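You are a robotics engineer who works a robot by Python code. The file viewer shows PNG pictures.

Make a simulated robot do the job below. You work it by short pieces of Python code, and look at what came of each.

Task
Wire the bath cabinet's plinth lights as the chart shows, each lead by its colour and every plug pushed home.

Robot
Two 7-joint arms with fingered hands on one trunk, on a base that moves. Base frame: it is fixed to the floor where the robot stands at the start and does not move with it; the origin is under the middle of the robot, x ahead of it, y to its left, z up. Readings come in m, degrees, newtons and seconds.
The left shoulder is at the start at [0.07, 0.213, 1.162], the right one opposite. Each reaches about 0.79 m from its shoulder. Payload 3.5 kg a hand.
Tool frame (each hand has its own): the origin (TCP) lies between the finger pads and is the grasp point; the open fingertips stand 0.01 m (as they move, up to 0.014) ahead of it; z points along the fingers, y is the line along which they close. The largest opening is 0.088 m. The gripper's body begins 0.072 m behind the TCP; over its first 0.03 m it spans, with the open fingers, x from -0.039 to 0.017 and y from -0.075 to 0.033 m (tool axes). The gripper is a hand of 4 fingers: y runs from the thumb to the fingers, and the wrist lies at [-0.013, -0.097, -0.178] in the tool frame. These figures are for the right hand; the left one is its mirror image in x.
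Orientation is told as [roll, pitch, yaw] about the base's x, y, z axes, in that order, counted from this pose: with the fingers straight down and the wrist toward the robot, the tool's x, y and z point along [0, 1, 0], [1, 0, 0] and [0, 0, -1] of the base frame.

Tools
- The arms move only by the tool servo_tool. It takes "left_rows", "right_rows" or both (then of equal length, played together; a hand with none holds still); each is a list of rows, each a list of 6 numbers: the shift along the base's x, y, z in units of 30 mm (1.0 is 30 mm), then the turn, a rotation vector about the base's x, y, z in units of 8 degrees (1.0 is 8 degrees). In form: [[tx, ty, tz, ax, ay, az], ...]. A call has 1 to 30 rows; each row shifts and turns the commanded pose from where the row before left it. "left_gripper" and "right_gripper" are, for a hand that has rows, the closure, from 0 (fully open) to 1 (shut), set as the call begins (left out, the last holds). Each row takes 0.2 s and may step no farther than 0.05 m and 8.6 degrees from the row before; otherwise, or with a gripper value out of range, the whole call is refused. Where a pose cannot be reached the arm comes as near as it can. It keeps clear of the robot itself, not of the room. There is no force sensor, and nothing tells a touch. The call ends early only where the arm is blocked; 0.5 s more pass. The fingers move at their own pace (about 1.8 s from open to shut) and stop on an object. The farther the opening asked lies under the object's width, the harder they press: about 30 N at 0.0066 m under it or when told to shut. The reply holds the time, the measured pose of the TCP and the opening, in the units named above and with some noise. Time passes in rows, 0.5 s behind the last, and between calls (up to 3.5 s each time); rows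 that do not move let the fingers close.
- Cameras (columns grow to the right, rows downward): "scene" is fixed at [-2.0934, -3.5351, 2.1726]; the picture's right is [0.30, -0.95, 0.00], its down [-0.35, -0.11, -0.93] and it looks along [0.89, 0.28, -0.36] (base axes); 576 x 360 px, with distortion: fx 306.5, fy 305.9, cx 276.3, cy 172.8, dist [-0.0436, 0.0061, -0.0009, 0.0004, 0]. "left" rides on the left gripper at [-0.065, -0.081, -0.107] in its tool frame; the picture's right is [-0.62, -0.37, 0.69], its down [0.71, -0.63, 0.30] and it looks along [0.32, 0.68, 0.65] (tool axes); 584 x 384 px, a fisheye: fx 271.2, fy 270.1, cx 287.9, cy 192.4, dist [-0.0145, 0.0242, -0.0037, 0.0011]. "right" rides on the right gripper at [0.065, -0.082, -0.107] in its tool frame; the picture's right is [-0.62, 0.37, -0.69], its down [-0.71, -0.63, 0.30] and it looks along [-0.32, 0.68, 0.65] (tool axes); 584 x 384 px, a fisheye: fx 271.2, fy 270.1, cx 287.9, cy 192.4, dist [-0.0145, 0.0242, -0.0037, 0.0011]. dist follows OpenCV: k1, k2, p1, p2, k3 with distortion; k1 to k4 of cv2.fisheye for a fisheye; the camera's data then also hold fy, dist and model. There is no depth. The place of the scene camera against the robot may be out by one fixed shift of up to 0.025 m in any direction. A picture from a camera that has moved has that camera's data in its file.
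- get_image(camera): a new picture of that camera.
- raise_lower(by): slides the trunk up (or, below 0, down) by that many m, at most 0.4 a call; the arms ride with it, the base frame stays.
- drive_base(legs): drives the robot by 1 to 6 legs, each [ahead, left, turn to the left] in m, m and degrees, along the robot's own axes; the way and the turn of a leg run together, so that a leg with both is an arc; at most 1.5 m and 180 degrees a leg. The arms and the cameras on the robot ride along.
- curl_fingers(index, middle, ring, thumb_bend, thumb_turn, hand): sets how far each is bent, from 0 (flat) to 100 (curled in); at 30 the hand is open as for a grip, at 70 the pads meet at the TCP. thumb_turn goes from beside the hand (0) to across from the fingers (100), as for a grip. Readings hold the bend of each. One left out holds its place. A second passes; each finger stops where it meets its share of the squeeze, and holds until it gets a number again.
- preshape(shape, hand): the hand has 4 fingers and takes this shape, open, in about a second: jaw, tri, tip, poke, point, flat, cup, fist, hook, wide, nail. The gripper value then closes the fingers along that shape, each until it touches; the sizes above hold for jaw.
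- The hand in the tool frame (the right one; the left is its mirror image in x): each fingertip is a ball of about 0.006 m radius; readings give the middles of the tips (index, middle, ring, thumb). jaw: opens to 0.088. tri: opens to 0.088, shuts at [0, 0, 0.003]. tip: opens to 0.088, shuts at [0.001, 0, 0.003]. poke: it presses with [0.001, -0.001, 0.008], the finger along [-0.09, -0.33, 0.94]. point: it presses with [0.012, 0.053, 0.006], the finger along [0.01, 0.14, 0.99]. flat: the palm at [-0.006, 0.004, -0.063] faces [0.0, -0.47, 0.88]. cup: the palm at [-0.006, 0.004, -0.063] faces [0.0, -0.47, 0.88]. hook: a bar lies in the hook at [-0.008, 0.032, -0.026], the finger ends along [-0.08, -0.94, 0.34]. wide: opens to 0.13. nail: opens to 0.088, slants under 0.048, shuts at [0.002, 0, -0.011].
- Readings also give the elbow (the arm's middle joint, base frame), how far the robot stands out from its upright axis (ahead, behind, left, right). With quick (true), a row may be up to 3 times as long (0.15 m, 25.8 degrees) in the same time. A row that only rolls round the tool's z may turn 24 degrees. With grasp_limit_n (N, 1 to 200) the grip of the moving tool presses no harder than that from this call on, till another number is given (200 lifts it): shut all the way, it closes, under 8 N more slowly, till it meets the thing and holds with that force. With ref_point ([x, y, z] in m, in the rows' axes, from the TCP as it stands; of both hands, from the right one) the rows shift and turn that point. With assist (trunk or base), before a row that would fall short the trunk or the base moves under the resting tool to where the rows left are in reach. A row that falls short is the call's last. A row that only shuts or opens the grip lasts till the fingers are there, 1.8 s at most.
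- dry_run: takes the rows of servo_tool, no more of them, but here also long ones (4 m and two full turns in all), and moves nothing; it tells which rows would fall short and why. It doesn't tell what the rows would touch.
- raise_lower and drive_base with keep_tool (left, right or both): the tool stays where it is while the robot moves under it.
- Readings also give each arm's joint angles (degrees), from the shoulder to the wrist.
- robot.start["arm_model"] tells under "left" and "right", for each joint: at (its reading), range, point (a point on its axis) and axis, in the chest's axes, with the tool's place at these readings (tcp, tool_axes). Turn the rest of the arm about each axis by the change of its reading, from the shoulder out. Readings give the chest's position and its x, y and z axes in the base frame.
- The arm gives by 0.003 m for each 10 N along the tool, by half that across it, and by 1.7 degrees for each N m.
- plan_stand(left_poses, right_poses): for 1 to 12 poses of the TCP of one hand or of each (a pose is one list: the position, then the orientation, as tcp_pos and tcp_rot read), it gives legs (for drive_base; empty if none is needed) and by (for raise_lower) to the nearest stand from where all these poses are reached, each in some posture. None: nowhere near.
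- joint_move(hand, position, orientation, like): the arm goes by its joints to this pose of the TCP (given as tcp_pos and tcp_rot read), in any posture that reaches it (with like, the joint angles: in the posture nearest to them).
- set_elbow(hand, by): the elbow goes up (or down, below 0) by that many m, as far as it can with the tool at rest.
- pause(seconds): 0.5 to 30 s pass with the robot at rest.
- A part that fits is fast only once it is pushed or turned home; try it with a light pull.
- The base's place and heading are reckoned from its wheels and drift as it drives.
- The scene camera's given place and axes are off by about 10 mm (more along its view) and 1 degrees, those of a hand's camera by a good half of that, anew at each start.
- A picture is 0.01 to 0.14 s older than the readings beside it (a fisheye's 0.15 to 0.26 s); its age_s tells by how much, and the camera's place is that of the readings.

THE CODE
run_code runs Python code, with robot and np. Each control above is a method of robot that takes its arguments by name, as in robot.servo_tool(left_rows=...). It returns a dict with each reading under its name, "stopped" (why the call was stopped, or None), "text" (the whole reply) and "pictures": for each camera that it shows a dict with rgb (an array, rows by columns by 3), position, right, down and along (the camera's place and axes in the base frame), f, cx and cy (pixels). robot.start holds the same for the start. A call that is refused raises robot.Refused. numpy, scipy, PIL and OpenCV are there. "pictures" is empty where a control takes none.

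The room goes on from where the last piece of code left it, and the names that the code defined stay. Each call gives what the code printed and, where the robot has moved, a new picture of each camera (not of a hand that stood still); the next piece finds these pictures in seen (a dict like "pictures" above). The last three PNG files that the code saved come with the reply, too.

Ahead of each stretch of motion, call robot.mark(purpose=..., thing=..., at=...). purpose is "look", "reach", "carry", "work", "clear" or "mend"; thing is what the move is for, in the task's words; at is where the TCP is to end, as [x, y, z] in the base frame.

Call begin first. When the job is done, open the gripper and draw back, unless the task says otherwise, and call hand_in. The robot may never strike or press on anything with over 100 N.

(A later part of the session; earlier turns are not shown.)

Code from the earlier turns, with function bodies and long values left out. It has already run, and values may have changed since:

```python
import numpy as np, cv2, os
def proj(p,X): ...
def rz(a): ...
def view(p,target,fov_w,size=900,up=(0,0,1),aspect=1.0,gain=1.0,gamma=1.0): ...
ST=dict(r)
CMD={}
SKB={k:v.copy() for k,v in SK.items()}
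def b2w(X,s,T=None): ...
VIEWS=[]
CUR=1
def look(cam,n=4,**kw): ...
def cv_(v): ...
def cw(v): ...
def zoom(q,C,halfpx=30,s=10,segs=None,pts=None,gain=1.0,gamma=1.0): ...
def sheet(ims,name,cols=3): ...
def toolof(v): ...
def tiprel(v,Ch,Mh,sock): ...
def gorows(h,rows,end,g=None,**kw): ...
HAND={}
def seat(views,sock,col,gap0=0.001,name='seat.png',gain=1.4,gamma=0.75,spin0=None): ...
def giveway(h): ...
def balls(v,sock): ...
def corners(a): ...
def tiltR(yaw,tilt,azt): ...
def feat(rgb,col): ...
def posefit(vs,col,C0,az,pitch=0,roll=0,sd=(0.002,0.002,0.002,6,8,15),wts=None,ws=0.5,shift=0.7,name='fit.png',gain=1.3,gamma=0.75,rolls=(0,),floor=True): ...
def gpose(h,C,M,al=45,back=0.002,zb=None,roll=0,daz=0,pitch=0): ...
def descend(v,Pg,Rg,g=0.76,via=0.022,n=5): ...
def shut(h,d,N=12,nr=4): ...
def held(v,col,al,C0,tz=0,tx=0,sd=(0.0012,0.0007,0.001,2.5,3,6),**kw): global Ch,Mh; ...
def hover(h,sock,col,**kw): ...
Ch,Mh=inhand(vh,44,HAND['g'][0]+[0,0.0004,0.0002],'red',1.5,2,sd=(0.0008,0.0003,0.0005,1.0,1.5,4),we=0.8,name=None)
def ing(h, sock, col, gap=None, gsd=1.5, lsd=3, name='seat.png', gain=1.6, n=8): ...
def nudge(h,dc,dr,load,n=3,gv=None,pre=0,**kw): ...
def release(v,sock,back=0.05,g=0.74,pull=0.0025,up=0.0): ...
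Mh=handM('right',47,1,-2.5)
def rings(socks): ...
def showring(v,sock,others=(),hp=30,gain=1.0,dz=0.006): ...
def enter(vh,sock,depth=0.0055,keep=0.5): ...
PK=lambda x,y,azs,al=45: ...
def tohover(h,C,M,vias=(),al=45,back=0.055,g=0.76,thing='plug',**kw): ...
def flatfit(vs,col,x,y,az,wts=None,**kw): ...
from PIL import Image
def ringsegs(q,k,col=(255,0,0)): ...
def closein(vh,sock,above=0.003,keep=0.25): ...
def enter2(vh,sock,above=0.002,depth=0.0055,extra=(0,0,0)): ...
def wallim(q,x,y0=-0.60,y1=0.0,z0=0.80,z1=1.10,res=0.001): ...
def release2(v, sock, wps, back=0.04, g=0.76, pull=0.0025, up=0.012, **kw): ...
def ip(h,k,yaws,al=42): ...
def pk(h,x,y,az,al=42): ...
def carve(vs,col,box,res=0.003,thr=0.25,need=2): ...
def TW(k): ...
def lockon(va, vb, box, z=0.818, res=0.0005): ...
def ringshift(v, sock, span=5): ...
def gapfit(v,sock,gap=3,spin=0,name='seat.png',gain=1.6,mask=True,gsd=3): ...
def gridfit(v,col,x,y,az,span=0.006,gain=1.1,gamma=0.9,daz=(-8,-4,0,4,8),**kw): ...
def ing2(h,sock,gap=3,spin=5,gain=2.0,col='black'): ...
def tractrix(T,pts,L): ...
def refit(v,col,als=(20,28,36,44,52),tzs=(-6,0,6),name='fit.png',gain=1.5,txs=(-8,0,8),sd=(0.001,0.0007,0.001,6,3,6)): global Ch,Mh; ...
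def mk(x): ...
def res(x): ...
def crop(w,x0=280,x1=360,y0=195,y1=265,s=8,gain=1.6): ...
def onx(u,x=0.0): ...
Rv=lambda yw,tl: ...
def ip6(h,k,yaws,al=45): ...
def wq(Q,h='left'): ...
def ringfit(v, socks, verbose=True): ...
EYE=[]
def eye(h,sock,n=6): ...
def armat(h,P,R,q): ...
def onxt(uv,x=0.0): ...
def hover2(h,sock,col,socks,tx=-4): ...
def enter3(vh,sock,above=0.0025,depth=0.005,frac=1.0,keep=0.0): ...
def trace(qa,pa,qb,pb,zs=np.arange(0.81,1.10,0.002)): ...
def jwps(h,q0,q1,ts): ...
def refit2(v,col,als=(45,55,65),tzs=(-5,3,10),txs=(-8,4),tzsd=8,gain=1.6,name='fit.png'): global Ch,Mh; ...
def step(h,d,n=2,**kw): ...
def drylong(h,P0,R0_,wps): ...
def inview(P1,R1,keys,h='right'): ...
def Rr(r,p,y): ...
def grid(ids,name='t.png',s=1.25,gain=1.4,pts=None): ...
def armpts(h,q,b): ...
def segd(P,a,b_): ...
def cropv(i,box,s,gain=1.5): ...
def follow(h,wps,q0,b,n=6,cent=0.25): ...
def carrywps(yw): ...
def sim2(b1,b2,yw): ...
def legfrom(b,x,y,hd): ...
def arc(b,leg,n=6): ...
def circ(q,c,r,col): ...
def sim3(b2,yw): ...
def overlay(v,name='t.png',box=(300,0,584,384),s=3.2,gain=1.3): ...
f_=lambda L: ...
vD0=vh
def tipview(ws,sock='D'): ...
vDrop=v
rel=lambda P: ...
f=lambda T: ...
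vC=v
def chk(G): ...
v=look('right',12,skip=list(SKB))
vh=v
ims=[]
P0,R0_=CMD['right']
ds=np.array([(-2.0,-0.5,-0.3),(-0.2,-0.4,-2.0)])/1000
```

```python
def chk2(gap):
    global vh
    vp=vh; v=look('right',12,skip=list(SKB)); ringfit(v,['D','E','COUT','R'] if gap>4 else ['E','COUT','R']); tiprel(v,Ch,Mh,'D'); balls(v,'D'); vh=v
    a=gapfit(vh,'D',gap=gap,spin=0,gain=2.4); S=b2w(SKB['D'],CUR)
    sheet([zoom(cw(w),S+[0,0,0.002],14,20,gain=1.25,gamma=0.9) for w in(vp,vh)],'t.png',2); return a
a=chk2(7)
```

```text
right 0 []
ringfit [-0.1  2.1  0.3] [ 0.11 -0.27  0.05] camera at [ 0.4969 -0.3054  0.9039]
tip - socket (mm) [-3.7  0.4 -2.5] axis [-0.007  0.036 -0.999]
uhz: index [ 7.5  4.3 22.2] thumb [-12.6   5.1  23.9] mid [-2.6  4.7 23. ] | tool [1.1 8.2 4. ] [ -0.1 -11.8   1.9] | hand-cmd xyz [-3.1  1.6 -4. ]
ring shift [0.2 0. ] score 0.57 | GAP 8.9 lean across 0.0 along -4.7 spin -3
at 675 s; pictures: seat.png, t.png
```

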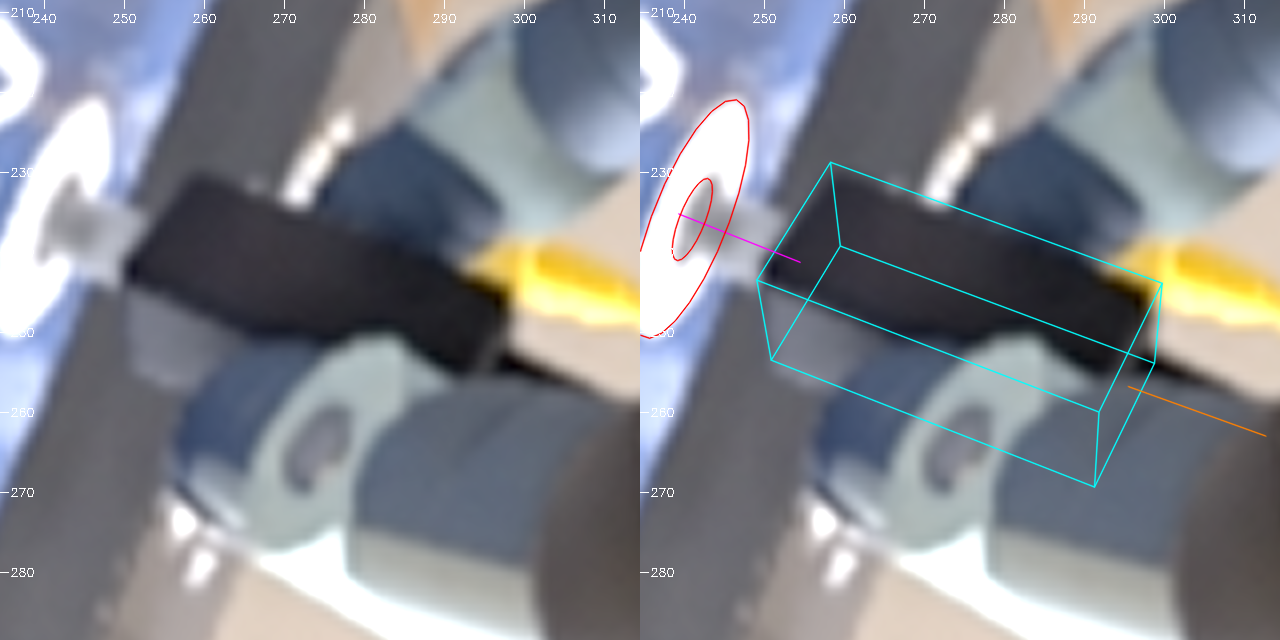

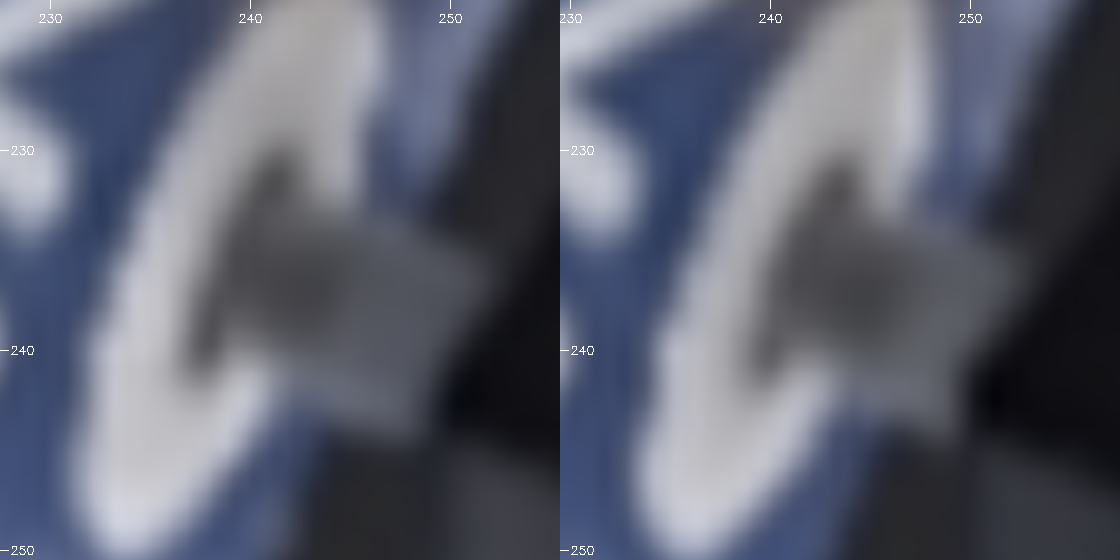

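```python
last=None
for i,w in enumerate(VIEWS):
    if 'a' in w and 'st' in w:
        P=np.array(w['st'][w['cam']+'_tcp_pos']); k=min(SKB,key=lambda k:np.linalg.norm((b2w(SKB[k],w['stand'])-P)[:2]))
        if k!=last: print('\n',k,w['cam'],end=': '); last=k
        print('[%d z%.0f g%.1f l%.0f/%.0f]'%(i,(P[2]-0.858)*1000,w['a'][0],w['a'][1],w['a'][2]),end=' ')
print()
```

```text
IN right: [108 z24 g8.4 l-2/-3] [109 z21 g6.7 l3/1] [110 z19 g6.3 l-0/-0] [111 z20 g5.3 l-1/-4] [112 z18 g2.0 l-2/-2] [113 z16 g1.2 l-1/-2] [114 z16 g1.3 l0/-2] 
 DRIVER right: [124 z22 g5.4 l0/-8] [125 z22 g5.9 l1/1] [126 z19 g5.5 l-3/-10] [127 z16 g0.2 l6/-1] 
 1 right: [138 z24 g7.3 l1/1] [139 z19 g3.5 l2/0] [140 z19 g-0.1 l0/4] 
 2 right: [148 z22 g7.5 l4/1] [149 z17 g3.8 l3/1] [150 z13 g0.1 l1/1] 
 3 right: [157 z23 g6.7 l2/0] [158 z17 g0.9 l1/-2] 
 A left: [171 z23 g6.2 l4/4] [172 z16 g3.5 l5/4] [173 z13 g0.1 l3/4] 
 B left: [183 z16 g6.5 l5/-0] [184 z17 g6.5 l6/0] [185 z15 g6.3 l2/0] [186 z24 g5.8 l-5/1] [187 z25 g5.7 l-3/2] [188 z23 g5.6 l-3/-3] [189 z18 g0.5 l-1/-1] [190 z16 g-0.4 l2/4] 
 CIN left: [200 z22 g7.5 l-3/2] [201 z19 g0.8 l9/-2] [202 z14 g1.2 l6/-3] 
 4 left: [213 z25 g7.2 l-1/0] [214 z21 g5.2 l0/2] [215 z17 g-0.4 l1/4] 
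 DIM right: [225 z23 g8.6 l0/4] [226 z23 g6.9 l1/4] [227 z20 g4.1 l2/3] [228 z15 g0.3 l1/3] 
 R right: [235 z24 g7.2 l3/2] [236 z19 g5.3 l3/2] [237 z15 g0.2 l1/1] 
 DIMMER right: [246 z26 g8.8 l-4/7] [250 z23 g8.2 l4/3] [251 z20 g7.5 l7/4] [252 z23 g7.2 l-1/4] [253 z19 g7.5 l-2/-0] [254 z17 g5.8 l8/7] [255 z19 g5.3 l-4/8] [256 z26 g5.4 l-4/6] [258 z25 g6.1 l-4/1] [259 z22 g5.6 l-4/5] [260 z18 g0.6 l-0/5] [261 z18 g0.5 l-1/5] 
 DOORR right: [269 z22 g7.0 l2/4] [270 z21 g4.8 l5/3] [271 z16 g1.1 l-0/2] [272 z14 g0.8 l-1/3] 
 COUT right: [282 z25 g9.1 l3/-1] [283 z23 g7.8 l2/2] [284 z21 g5.3 l0/2] [285 z14 g0.2 l1/7] 
 E right: [297 z25 g8.6 l6/-2] [298 z24 g5.7 l2/3] [299 z17 g7.3 l1/-0] [300 z17 g3.3 l1/-1] [301 z15 g0.7 l2/2] [302 z14 g-0.9 l1/2] 
 D left: [316 z24 g8.6 l0/2] [317 z20 g8.2 l5/-1] [318 z24 g8.7 l5/3] 
at 675 s; pictures: none, as the robot has not moved
```

```python
P0,R0_=CMD['right']
ds=np.array([(1.6,0.2,-0.5),(0.3,0,-1.5),(0,0,-1.5)])/1000
r=gorows('right',[list(map(float,d/0.03))+[0,0,0] for d in ds],(P0+ds.sum(0),R0_))
```

```text
right 3 rows; stopped None pos [ 0.6397 -0.2794  0.8807] err [-4.6  0.3 -3.3] w 0.0037 q [95.1, -8.7, -17.4, 83.7, 6.7, 43.1, -31.3] chest z 1.2729
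at 676 s; pictures: scene
```

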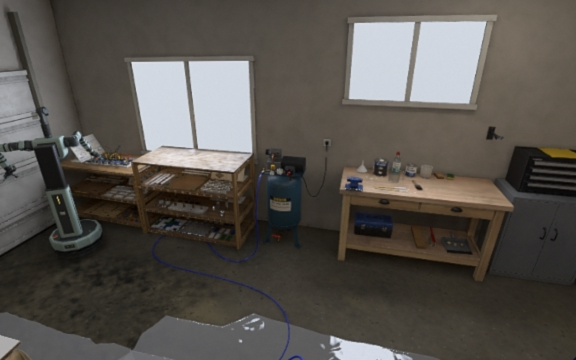

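```python
a=chk2(7)
```

```text
right 0 []
ringfit [-0.   2.4 -0.8] [ 0.15 -0.07  0.02] camera at [ 0.4997 -0.3054  0.9015]
tip - socket (mm) [-1.   0.5 -5.2] axis [-0.009  0.035 -0.999]
uhz: index [ 8.6  1.9 19.5] thumb [-9.4  2.  22.3] mid [-0.4  2.  20.9] | tool [1.1 8.2 4. ] [-1.2 -9.7  1.7] | hand-cmd xyz [-2.3  1.5 -3.1]
ring shift [ 0.2 -0. ] score 0.55 | GAP 7.0 lean across 0.6 along -0.9 spin -1
at 677 s; pictures: seat.png, t.png
```

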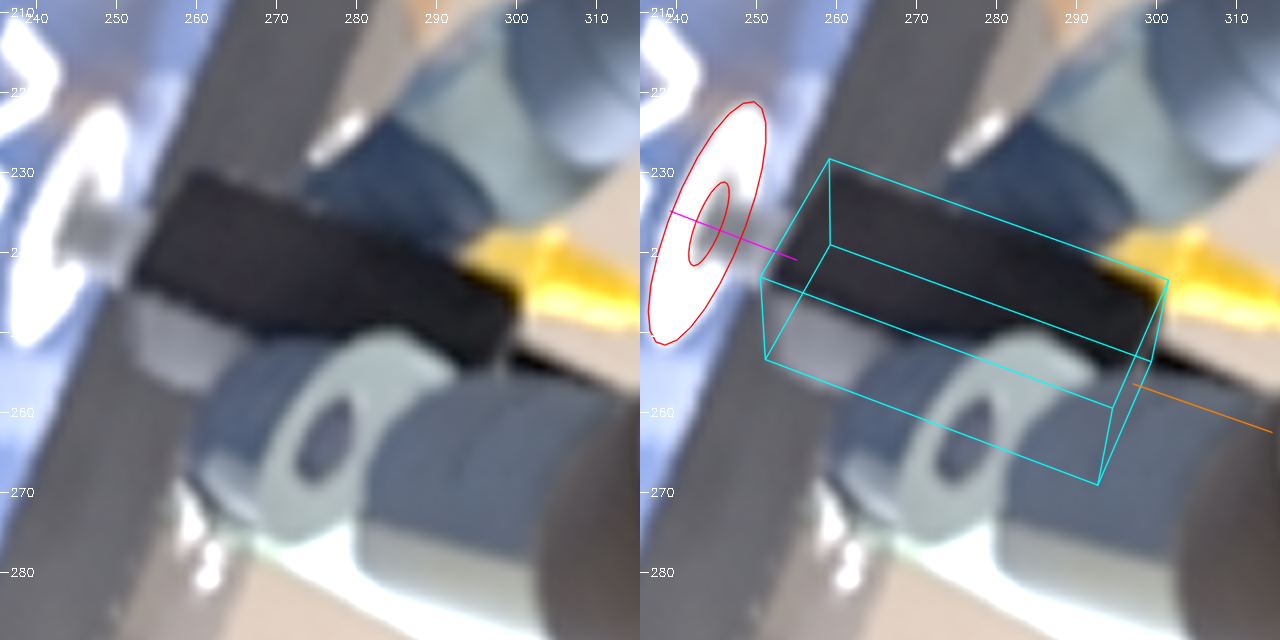

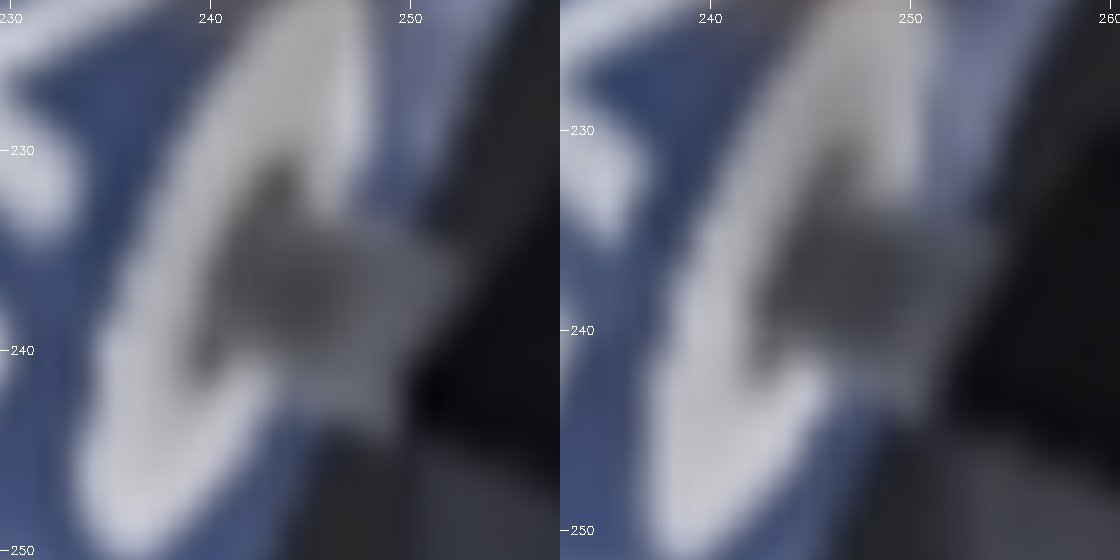

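```python
q=cw(vh); S=b2w(SKB['D'],CUR); r_=(S-q['position'])*[1,1,0]; r_/=np.linalg.norm(r_); c_=np.cross([0,0,1],r_); c_*=np.sign(c_@toolof(vh)[1][:,1]); HAND['c'],HAND['r']=c_,r_
print(giveway('right'))
r=nudge('right',-0.3,0.3,5.5,n=3,pre=2,g=1.0,grasp_limit_n=22)
```

```text
[0.7673 0.2971 1.    ]
right 5 rows; stopped None pos [ 0.6399 -0.2789  0.8775] err [-2.7  1.9 -1. ] w 0.0031 q [94.5, -8.7, -17.1, 83.1, 7.3, 43.4, -31.1] chest z 1.2718
at 678 s; pictures: scene
```

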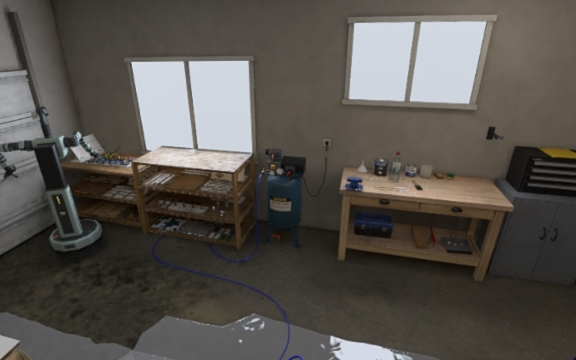

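```python
a=chk2(4)
```

```text
right 0 []
ringfit [-0.4  1.5  1.6] [ 0.02 -0.01  0.06] camera at [ 0.4987 -0.304   0.8979]
tip - socket (mm) [-1.9  1.9 -8.1] axis [-0.005  0.037 -0.999]
uhz: index [ 9.5  3.2 16.6] thumb [-8.2  3.3 18.9] mid [ 0.6  3.3 17.7] | tool [1.1 8.2 4. ] [-1.  -9.5  2.1] | hand-cmd xyz [-1.5  4.  -0.6]
ring shift [ 0.5 -0.1] score 0.54 | GAP 5.6 lean across 4.1 along -4.0 spin -4
at 678 s; pictures: seat.png, t.png
```

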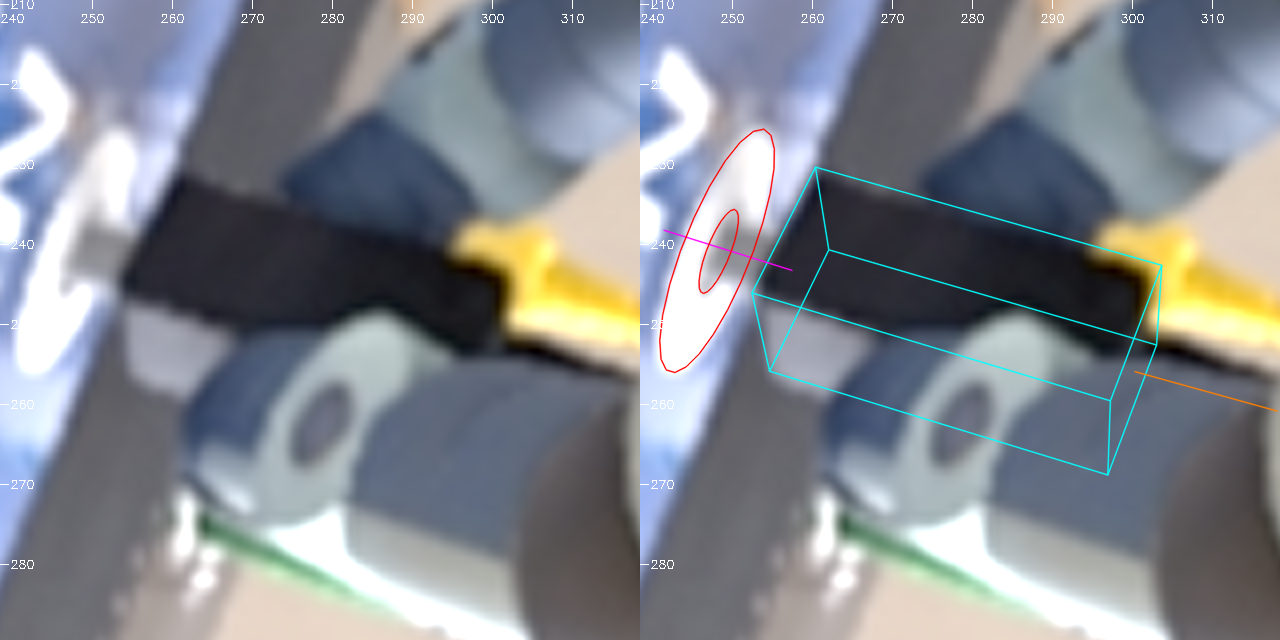

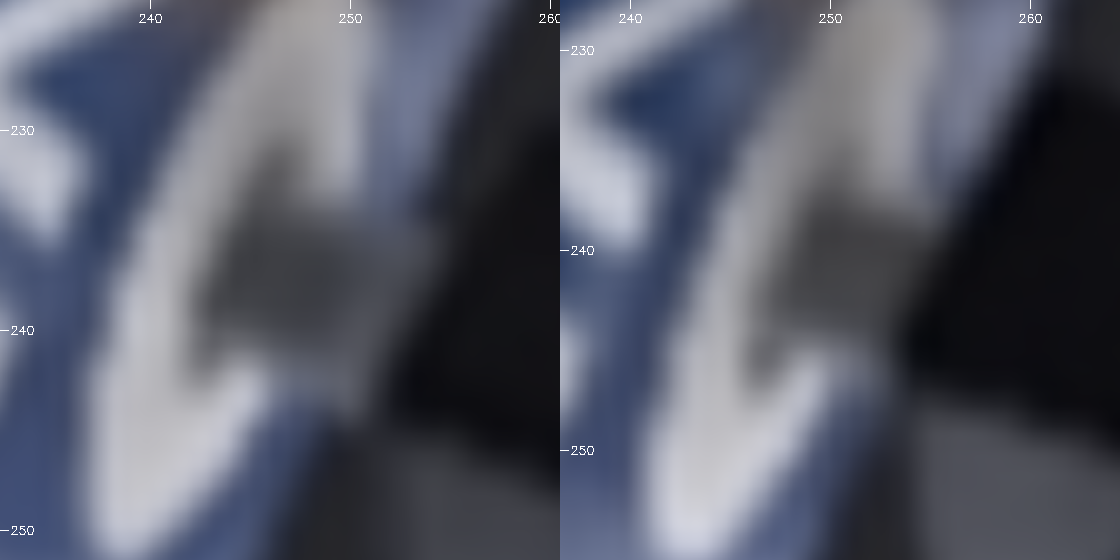

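```python
r=nudge('right',-2.0,1.6,6.0,n=3,pre=1,g=1.0,grasp_limit_n=25)
```

```text
right 4 rows; stopped None pos [ 0.641  -0.28    0.8732] err [-1.2  3.4  0.7] w 0.0032 q [93.5, -8.3, -17.2, 82.3, 7.3, 44.0, -31.2] chest z 1.2725
at 679 s; pictures: scene, right
```

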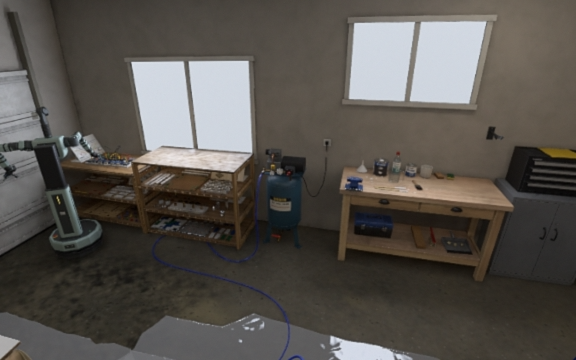

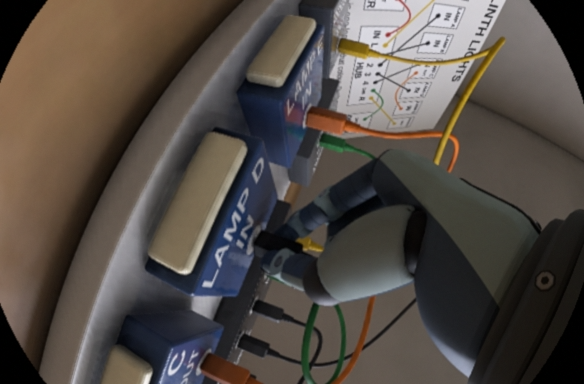

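```python
a=chk2(1.5)
```

```text
right 0 []
ringfit [ 0.1  1.8 -0.6] [ 0.04 -0.01  0.06] camera at [ 0.4992 -0.3058  0.8932]
tip - socket (mm) [ -1.3   0.7 -12.4] axis [-0.002  0.04  -0.999]
uhz: index [ 8.5  2.3 12.3] thumb [-9.3  2.4 14.5] mid [-0.4  2.3 13.4] | tool [1.1 8.2 4. ] [-1.  -9.5  2.1] | hand-cmd xyz [-0.7  5.3  1.1]
ring shift [ 0.6 -0.8] score 0.35 | GAP 0.8 lean across 1.4 along -2.1 spin -1
at 680 s; pictures: seat.png, t.png
```

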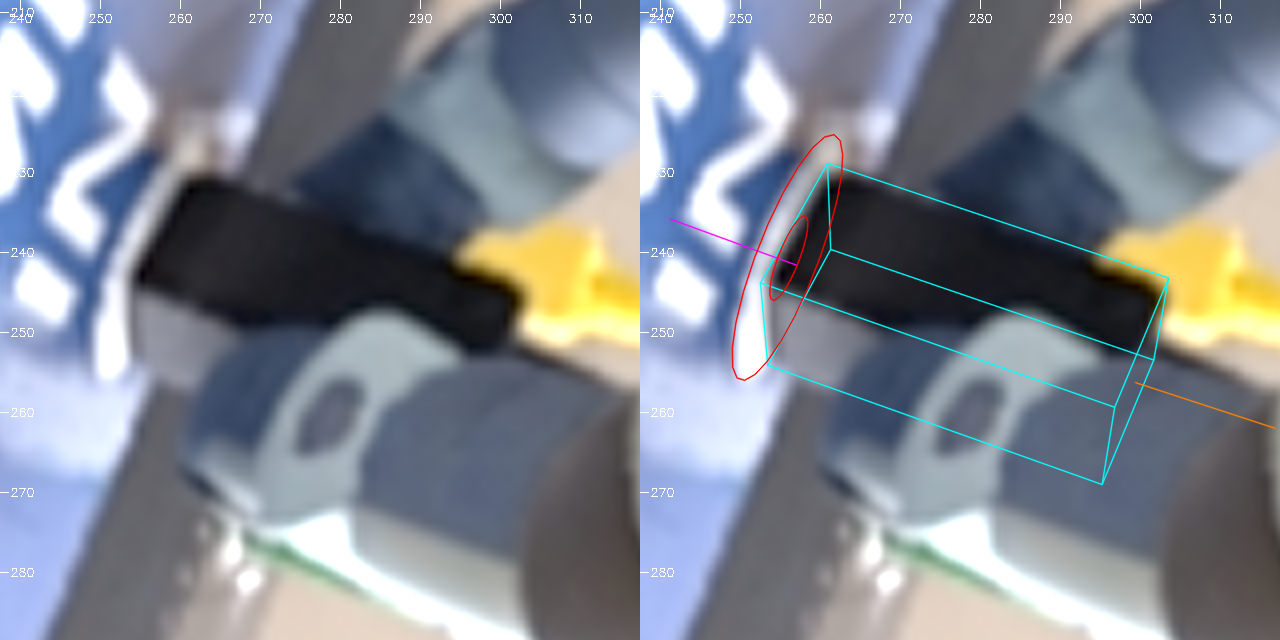

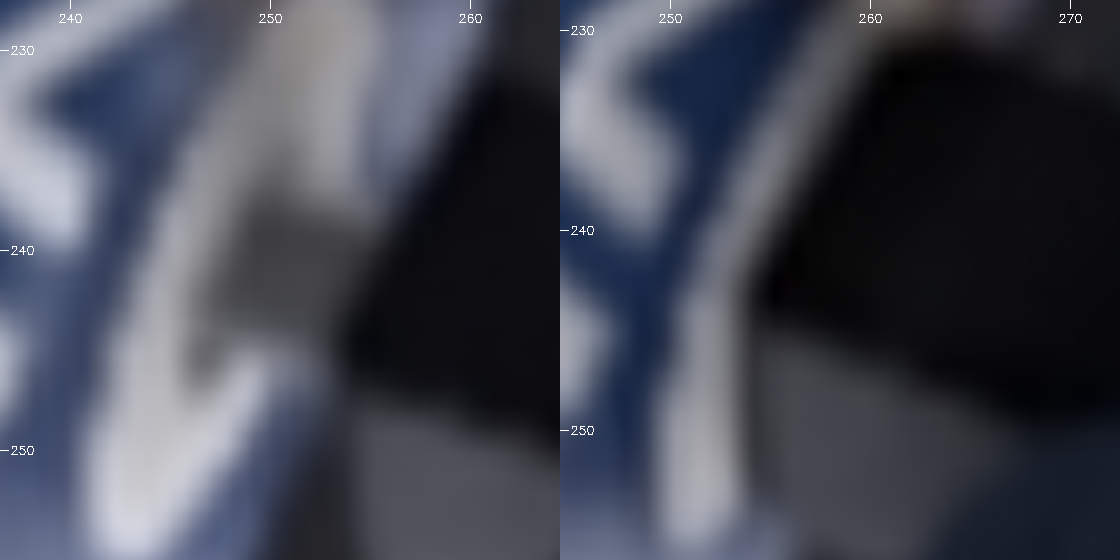

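```python
r=nudge('right',-0.4,0.8,3.8,n=2,pre=0,g=1.0,grasp_limit_n=25)
```

```text
right 2 rows; stopped None pos [ 0.6405 -0.2796  0.8727] err [-1.1  4.6  4. ] w 0.003 q [93.0, -8.1, -17.3, 81.7, 7.4, 44.2, -31.2] chest z 1.273
at 680 s; pictures: scene
```

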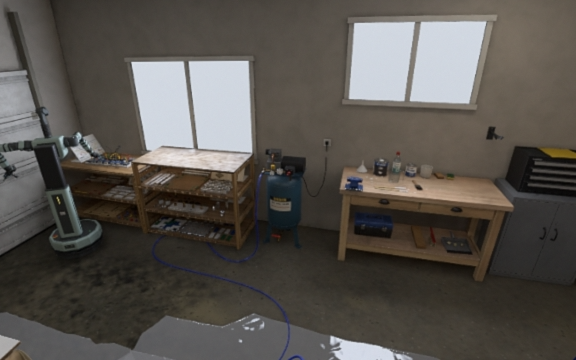

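```python
a=chk2(0.3)
Pt,Rt=toolof(vh); print(Pt,CMD['right'][0],ST['right_tcp_pos'])
```

```text
right 0 []
ringfit [0.4 2.  0. ] [0.03 0.02 0.05] camera at [ 0.4998 -0.3062  0.8917]
tip - socket (mm) [ -0.4   0.4 -13. ] axis [ 0.003  0.042 -0.999]
uhz: index [ 9.8  0.6 12.5] thumb [-7.4  2.  14.9] mid [ 1.2  1.3 13.7] | tool [0.  9.5 4.1] [-1.4 -7.6  1.1] | hand-cmd xyz [0.7 5.7 4.3]
ring shift [ 0.2 -0.2] score 0.33 | GAP 0.5 lean across 0.8 along 0.3 spin -0
[ 0.6423 -0.2785  0.873 ] [ 0.6416 -0.2842  0.8687] [0.6405, -0.2796, 0.8727]
at 680 s; pictures: seat.png, t.png
```

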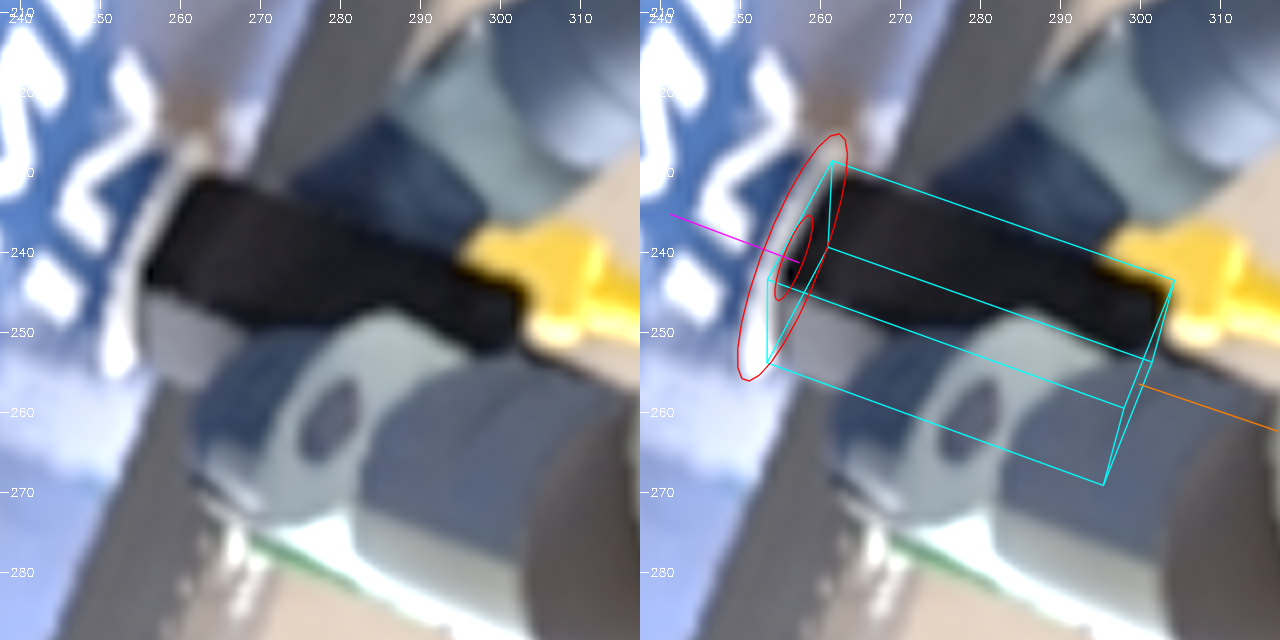

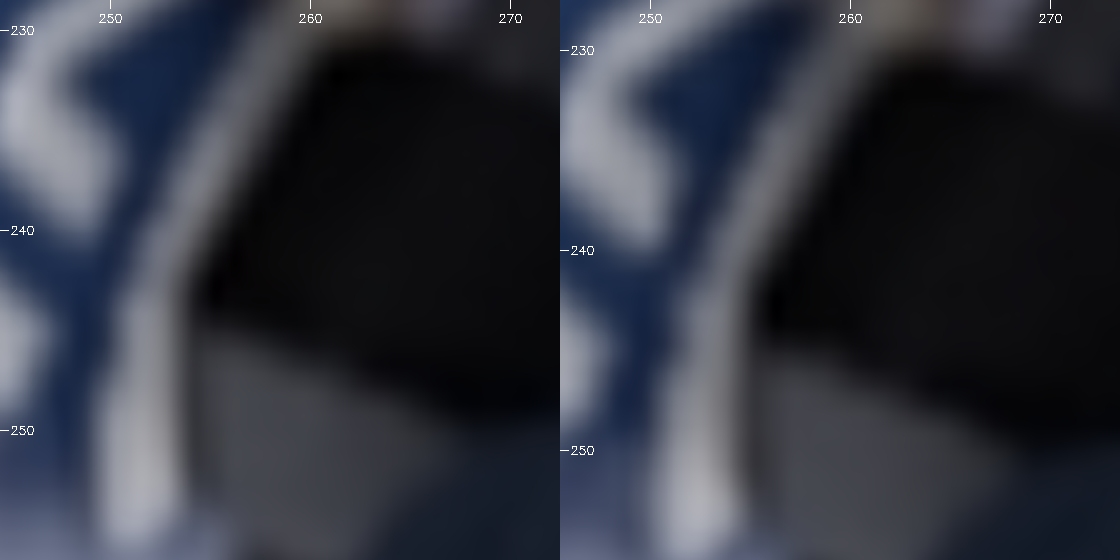

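```python
CMD['right']=(CMD['right'][0]+np.array([-0.002,0.002,-0.0057]),CMD['right'][1]); R=CMD['right'][1]
R2=rz(-8)@R
wo=[((0.565,-0.275,0.905),R),((0.525,-0.30,0.925),R2)]
t=drylong('right',CMD['right'][0],R,[(Pt-R[:,2]*0.03+[0,0,0.002],R)]+wo); inview(np.array(wo[-1][0]),R2,['E','D','COUT','CIN','B','R','3','1','IN'])
if 'every row' in t:
    EYE[:]=[]
    robot.mark(purpose='work',thing='light pull on the black plug in LAMP D IN',at=list(map(float,Pt+[0,0,0.002])))
    r=release2(vh,'D',wo,back=0.03,up=0.002,pull=0.002,n=9)
```

```text
3 every row is in reach
[ 0.38 -0.31  0.95] [('E', 272, 137, 0.3), ('D', 241, 213, 0.28), ('COUT', 216, 282, 0.29), ('CIN', 205, 312, 0.3), ('B', 186, 368, 0.33), ('R', 266, 207, 0.37), ('3', 240, 276, 0.38), ('1', 224, 320, 0.39), ('IN', 210, 360, 0.42)]
right 2 rows; stopped None pos [ 0.6416 -0.2806  0.8736] err mm [-0.7 -2.1 -1.4] rot err [-0.1 -0.1 -0.6] w 0.0027 q [94.2, -8.4, -17.5, 82.8, 6.5, 43.4, -31.3] chest z 1.2713
right 11 rows; stopped None pos [ 0.5231 -0.3017  0.9251] err [-1.9 -1.7  0.1] w 0.0209 q [105.8, -5.2, 11.3, 112.5, 52.5, 54.5, -8.2] chest z 1.2714
at 684 s; pictures: scene, right
```

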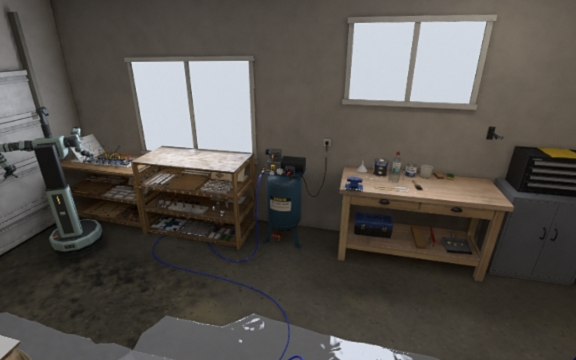

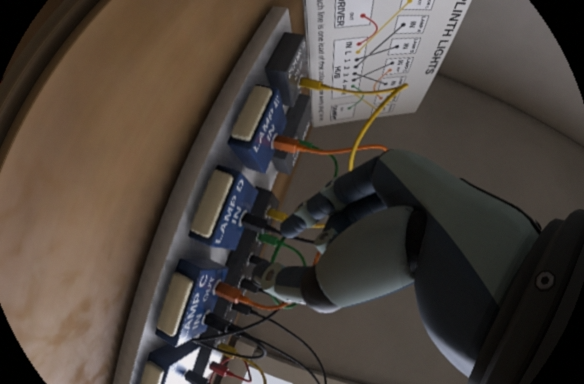

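```python
v=look('right',16,skip=list(SKB)); vF=v; ringfit(v,['D','E','COUT','R','DIM','4','3'])
COL=dict(DOORR='yellow',E='orange',D='black',COUT='orange',CIN='black',B='black',A='black',DOORL='yellow',DIMMER='green',R='yellow',DIM='green',IN='red',L='yellow',DRIVER='red'); COL.update({k:'black' for k in '1234'})
ims=[]
for k in ('D','3'): ims+=seat([v],k,COL[k],name=None,gain=2.0)[1]
sheet(ims,'seat.png',2)
Image.fromarray(np.clip(cv2.resize(v['rgb'],None,fx=2.4,fy=2.4,interpolation=cv2.INTER_CUBIC)*1.6,0,255).astype(np.uint8)).save('t.png')
```

```text
right 0 []
ringfit [ 0.7  3.5 -1.4] [-0.07 -0.03  0.23] camera at [ 0.381  -0.3064  0.9452]
D gap mm 1.1 lean 1.5 0.7 spin 22
3 gap mm 2.1 lean -0.1 -0.6 spin 78
at 684 s; pictures: seat.png, t.png
```

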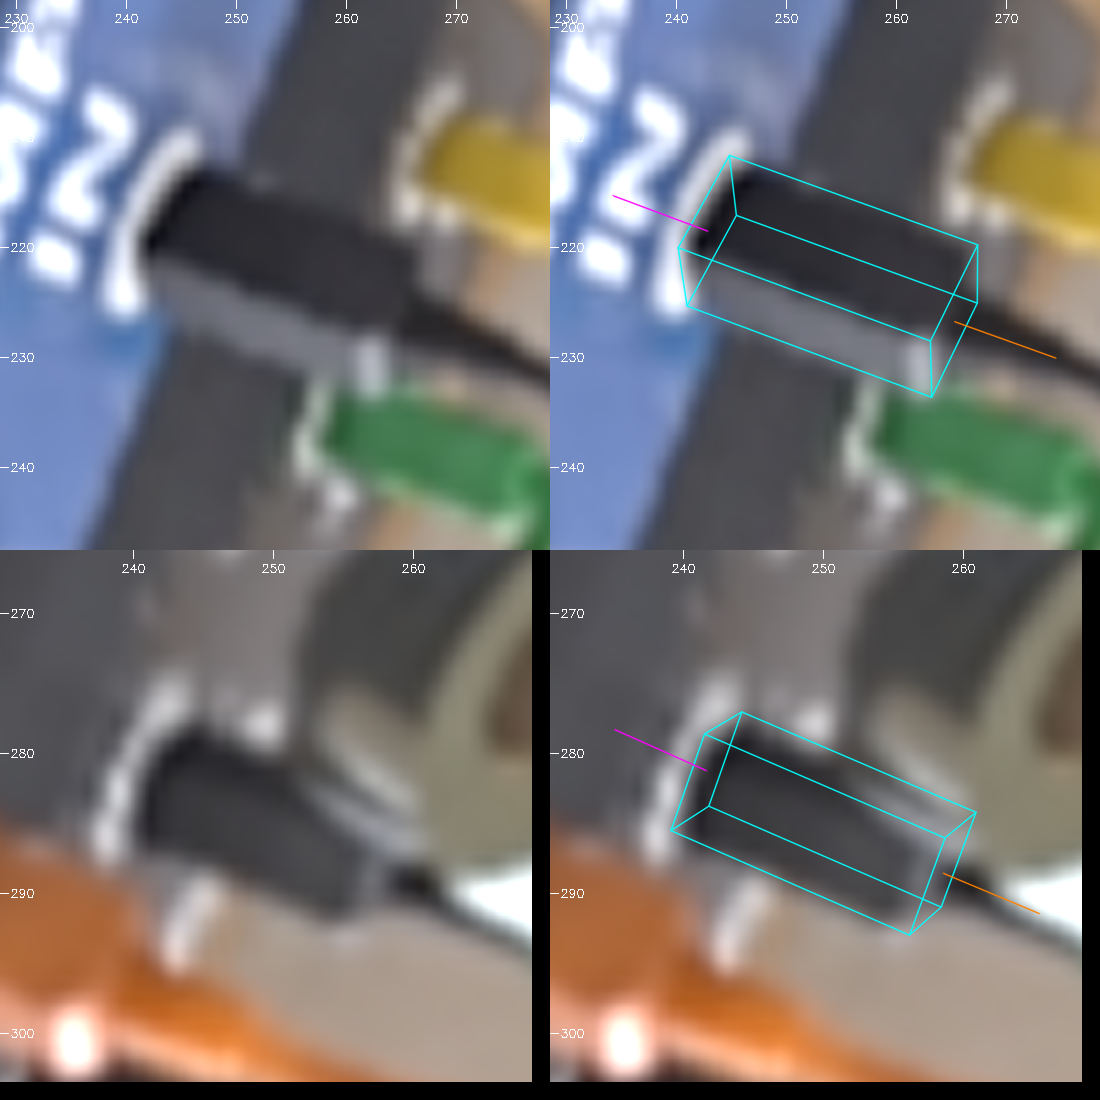

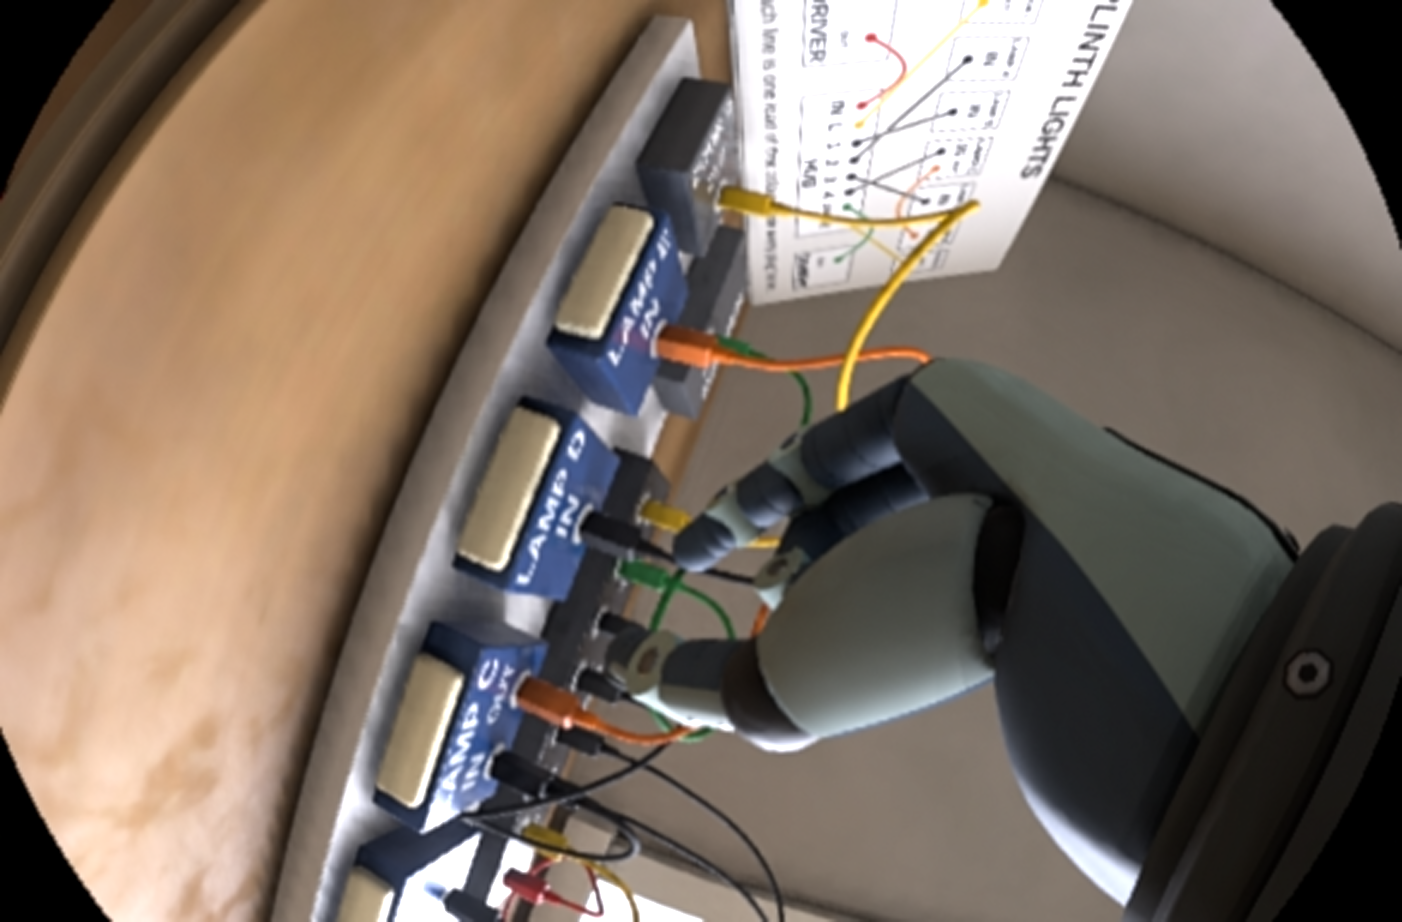

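```python
import io,contextlib
def quiet_seat(vs,k):
    with contextlib.redirect_stdout(io.StringIO()): g,ims=seat(vs,k,COL[k],name=None,gain=2.0)
    return g,ims
for nm,w,ks in (('far',vF,['DOORR','E','D','COUT','CIN','R','DIM','4','3','2','L','IN']),('near',vh,['DOORR','E','DIMMER','COUT','4','3']),('near0',VIEWS[-12],['DOORR','E','DIMMER','COUT','4','3']),('pick',vC,['DOORR','E','DIMMER','R','DIM','4','L','IN'])):
    print(nm,{k:round(float(quiet_seat([w],k)[0]),1) for k in ks})
ims=[]
for k in('4','3'): ims+=quiet_seat([vh],k)[1]
sheet(ims,'seat.png',2)
```

```text
far {'DOORR': 1.9, 'E': 1.7, 'D': 1.1, 'COUT': 1.7, 'CIN': 1.7, 'R': 1.8, 'DIM': 2.7, '4': 2.5, '3': 2.1, '2': 1.5, 'L': 2.4, 'IN': -0.1}
near {'DOORR': 1.1, 'E': 1.0, 'DIMMER': 1.5, 'COUT': 1.0, '4': 1.0, '3': 1.5}
near0 {'DOORR': 1.0, 'E': 0.7, 'DIMMER': 0.7, 'COUT': 0.5, '4': 0.7, '3': 0.7}
pick {'DOORR': 0.7, 'E': 0.6, 'DIMMER': 0.9, 'R': 2.8, 'DIM': 0.7, '4': 0.7, 'L': 1.8, 'IN': 1.1}
at 684 s; pictures: seat.png
```

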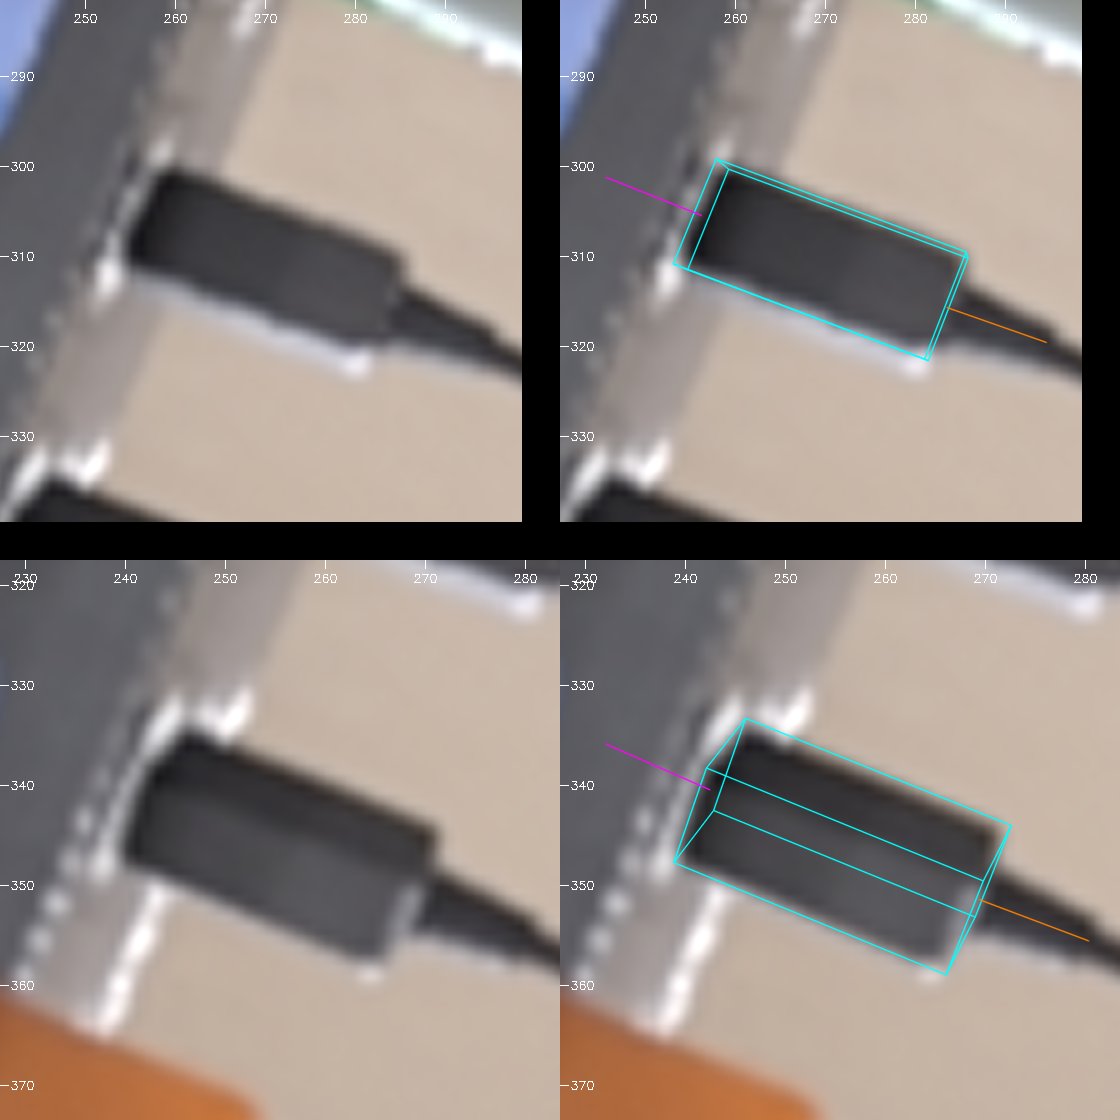

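```python
def cw_all(w): return cw(w)
ims=[]
def tile(w,k,s=330):
    q=cw(w); S=b2w(SKB[k],CUR)+[0,0,0.012]; uv=proj(q,S)
    im=view(q,S,0.06,size=s,gain=1.5,gamma=0.8).copy(); cv2.putText(im,'%s %.2f'%(k,np.linalg.norm(q['position']-S)),(5,20),cv2.FONT_HERSHEY_SIMPLEX,0.6,(0,255,0),2); return im
vL2=VIEWS[317]
for w,k in ((vDrop,'DOORL'),(vDrop,'A'),(vDrop,'B'),(vDrop,'DRIVER'),(vDrop,'IN'),(vDrop,'L'),(vDrop,'1'),(vD0,'2'),(vD0,'1'),(vD0,'B'),(vD0,'R'),(vD0,'CIN'),(vF,'B'),(vF,'IN'),(vF,'L'),(vF,'2')): ims.append(tile(w,k))
Image.fromarray(np.vstack([np.hstack(ims[i:i+4]) for i in range(0,16,4)])).save('t.png')
```

```text
at 684 s; pictures: t.png
```

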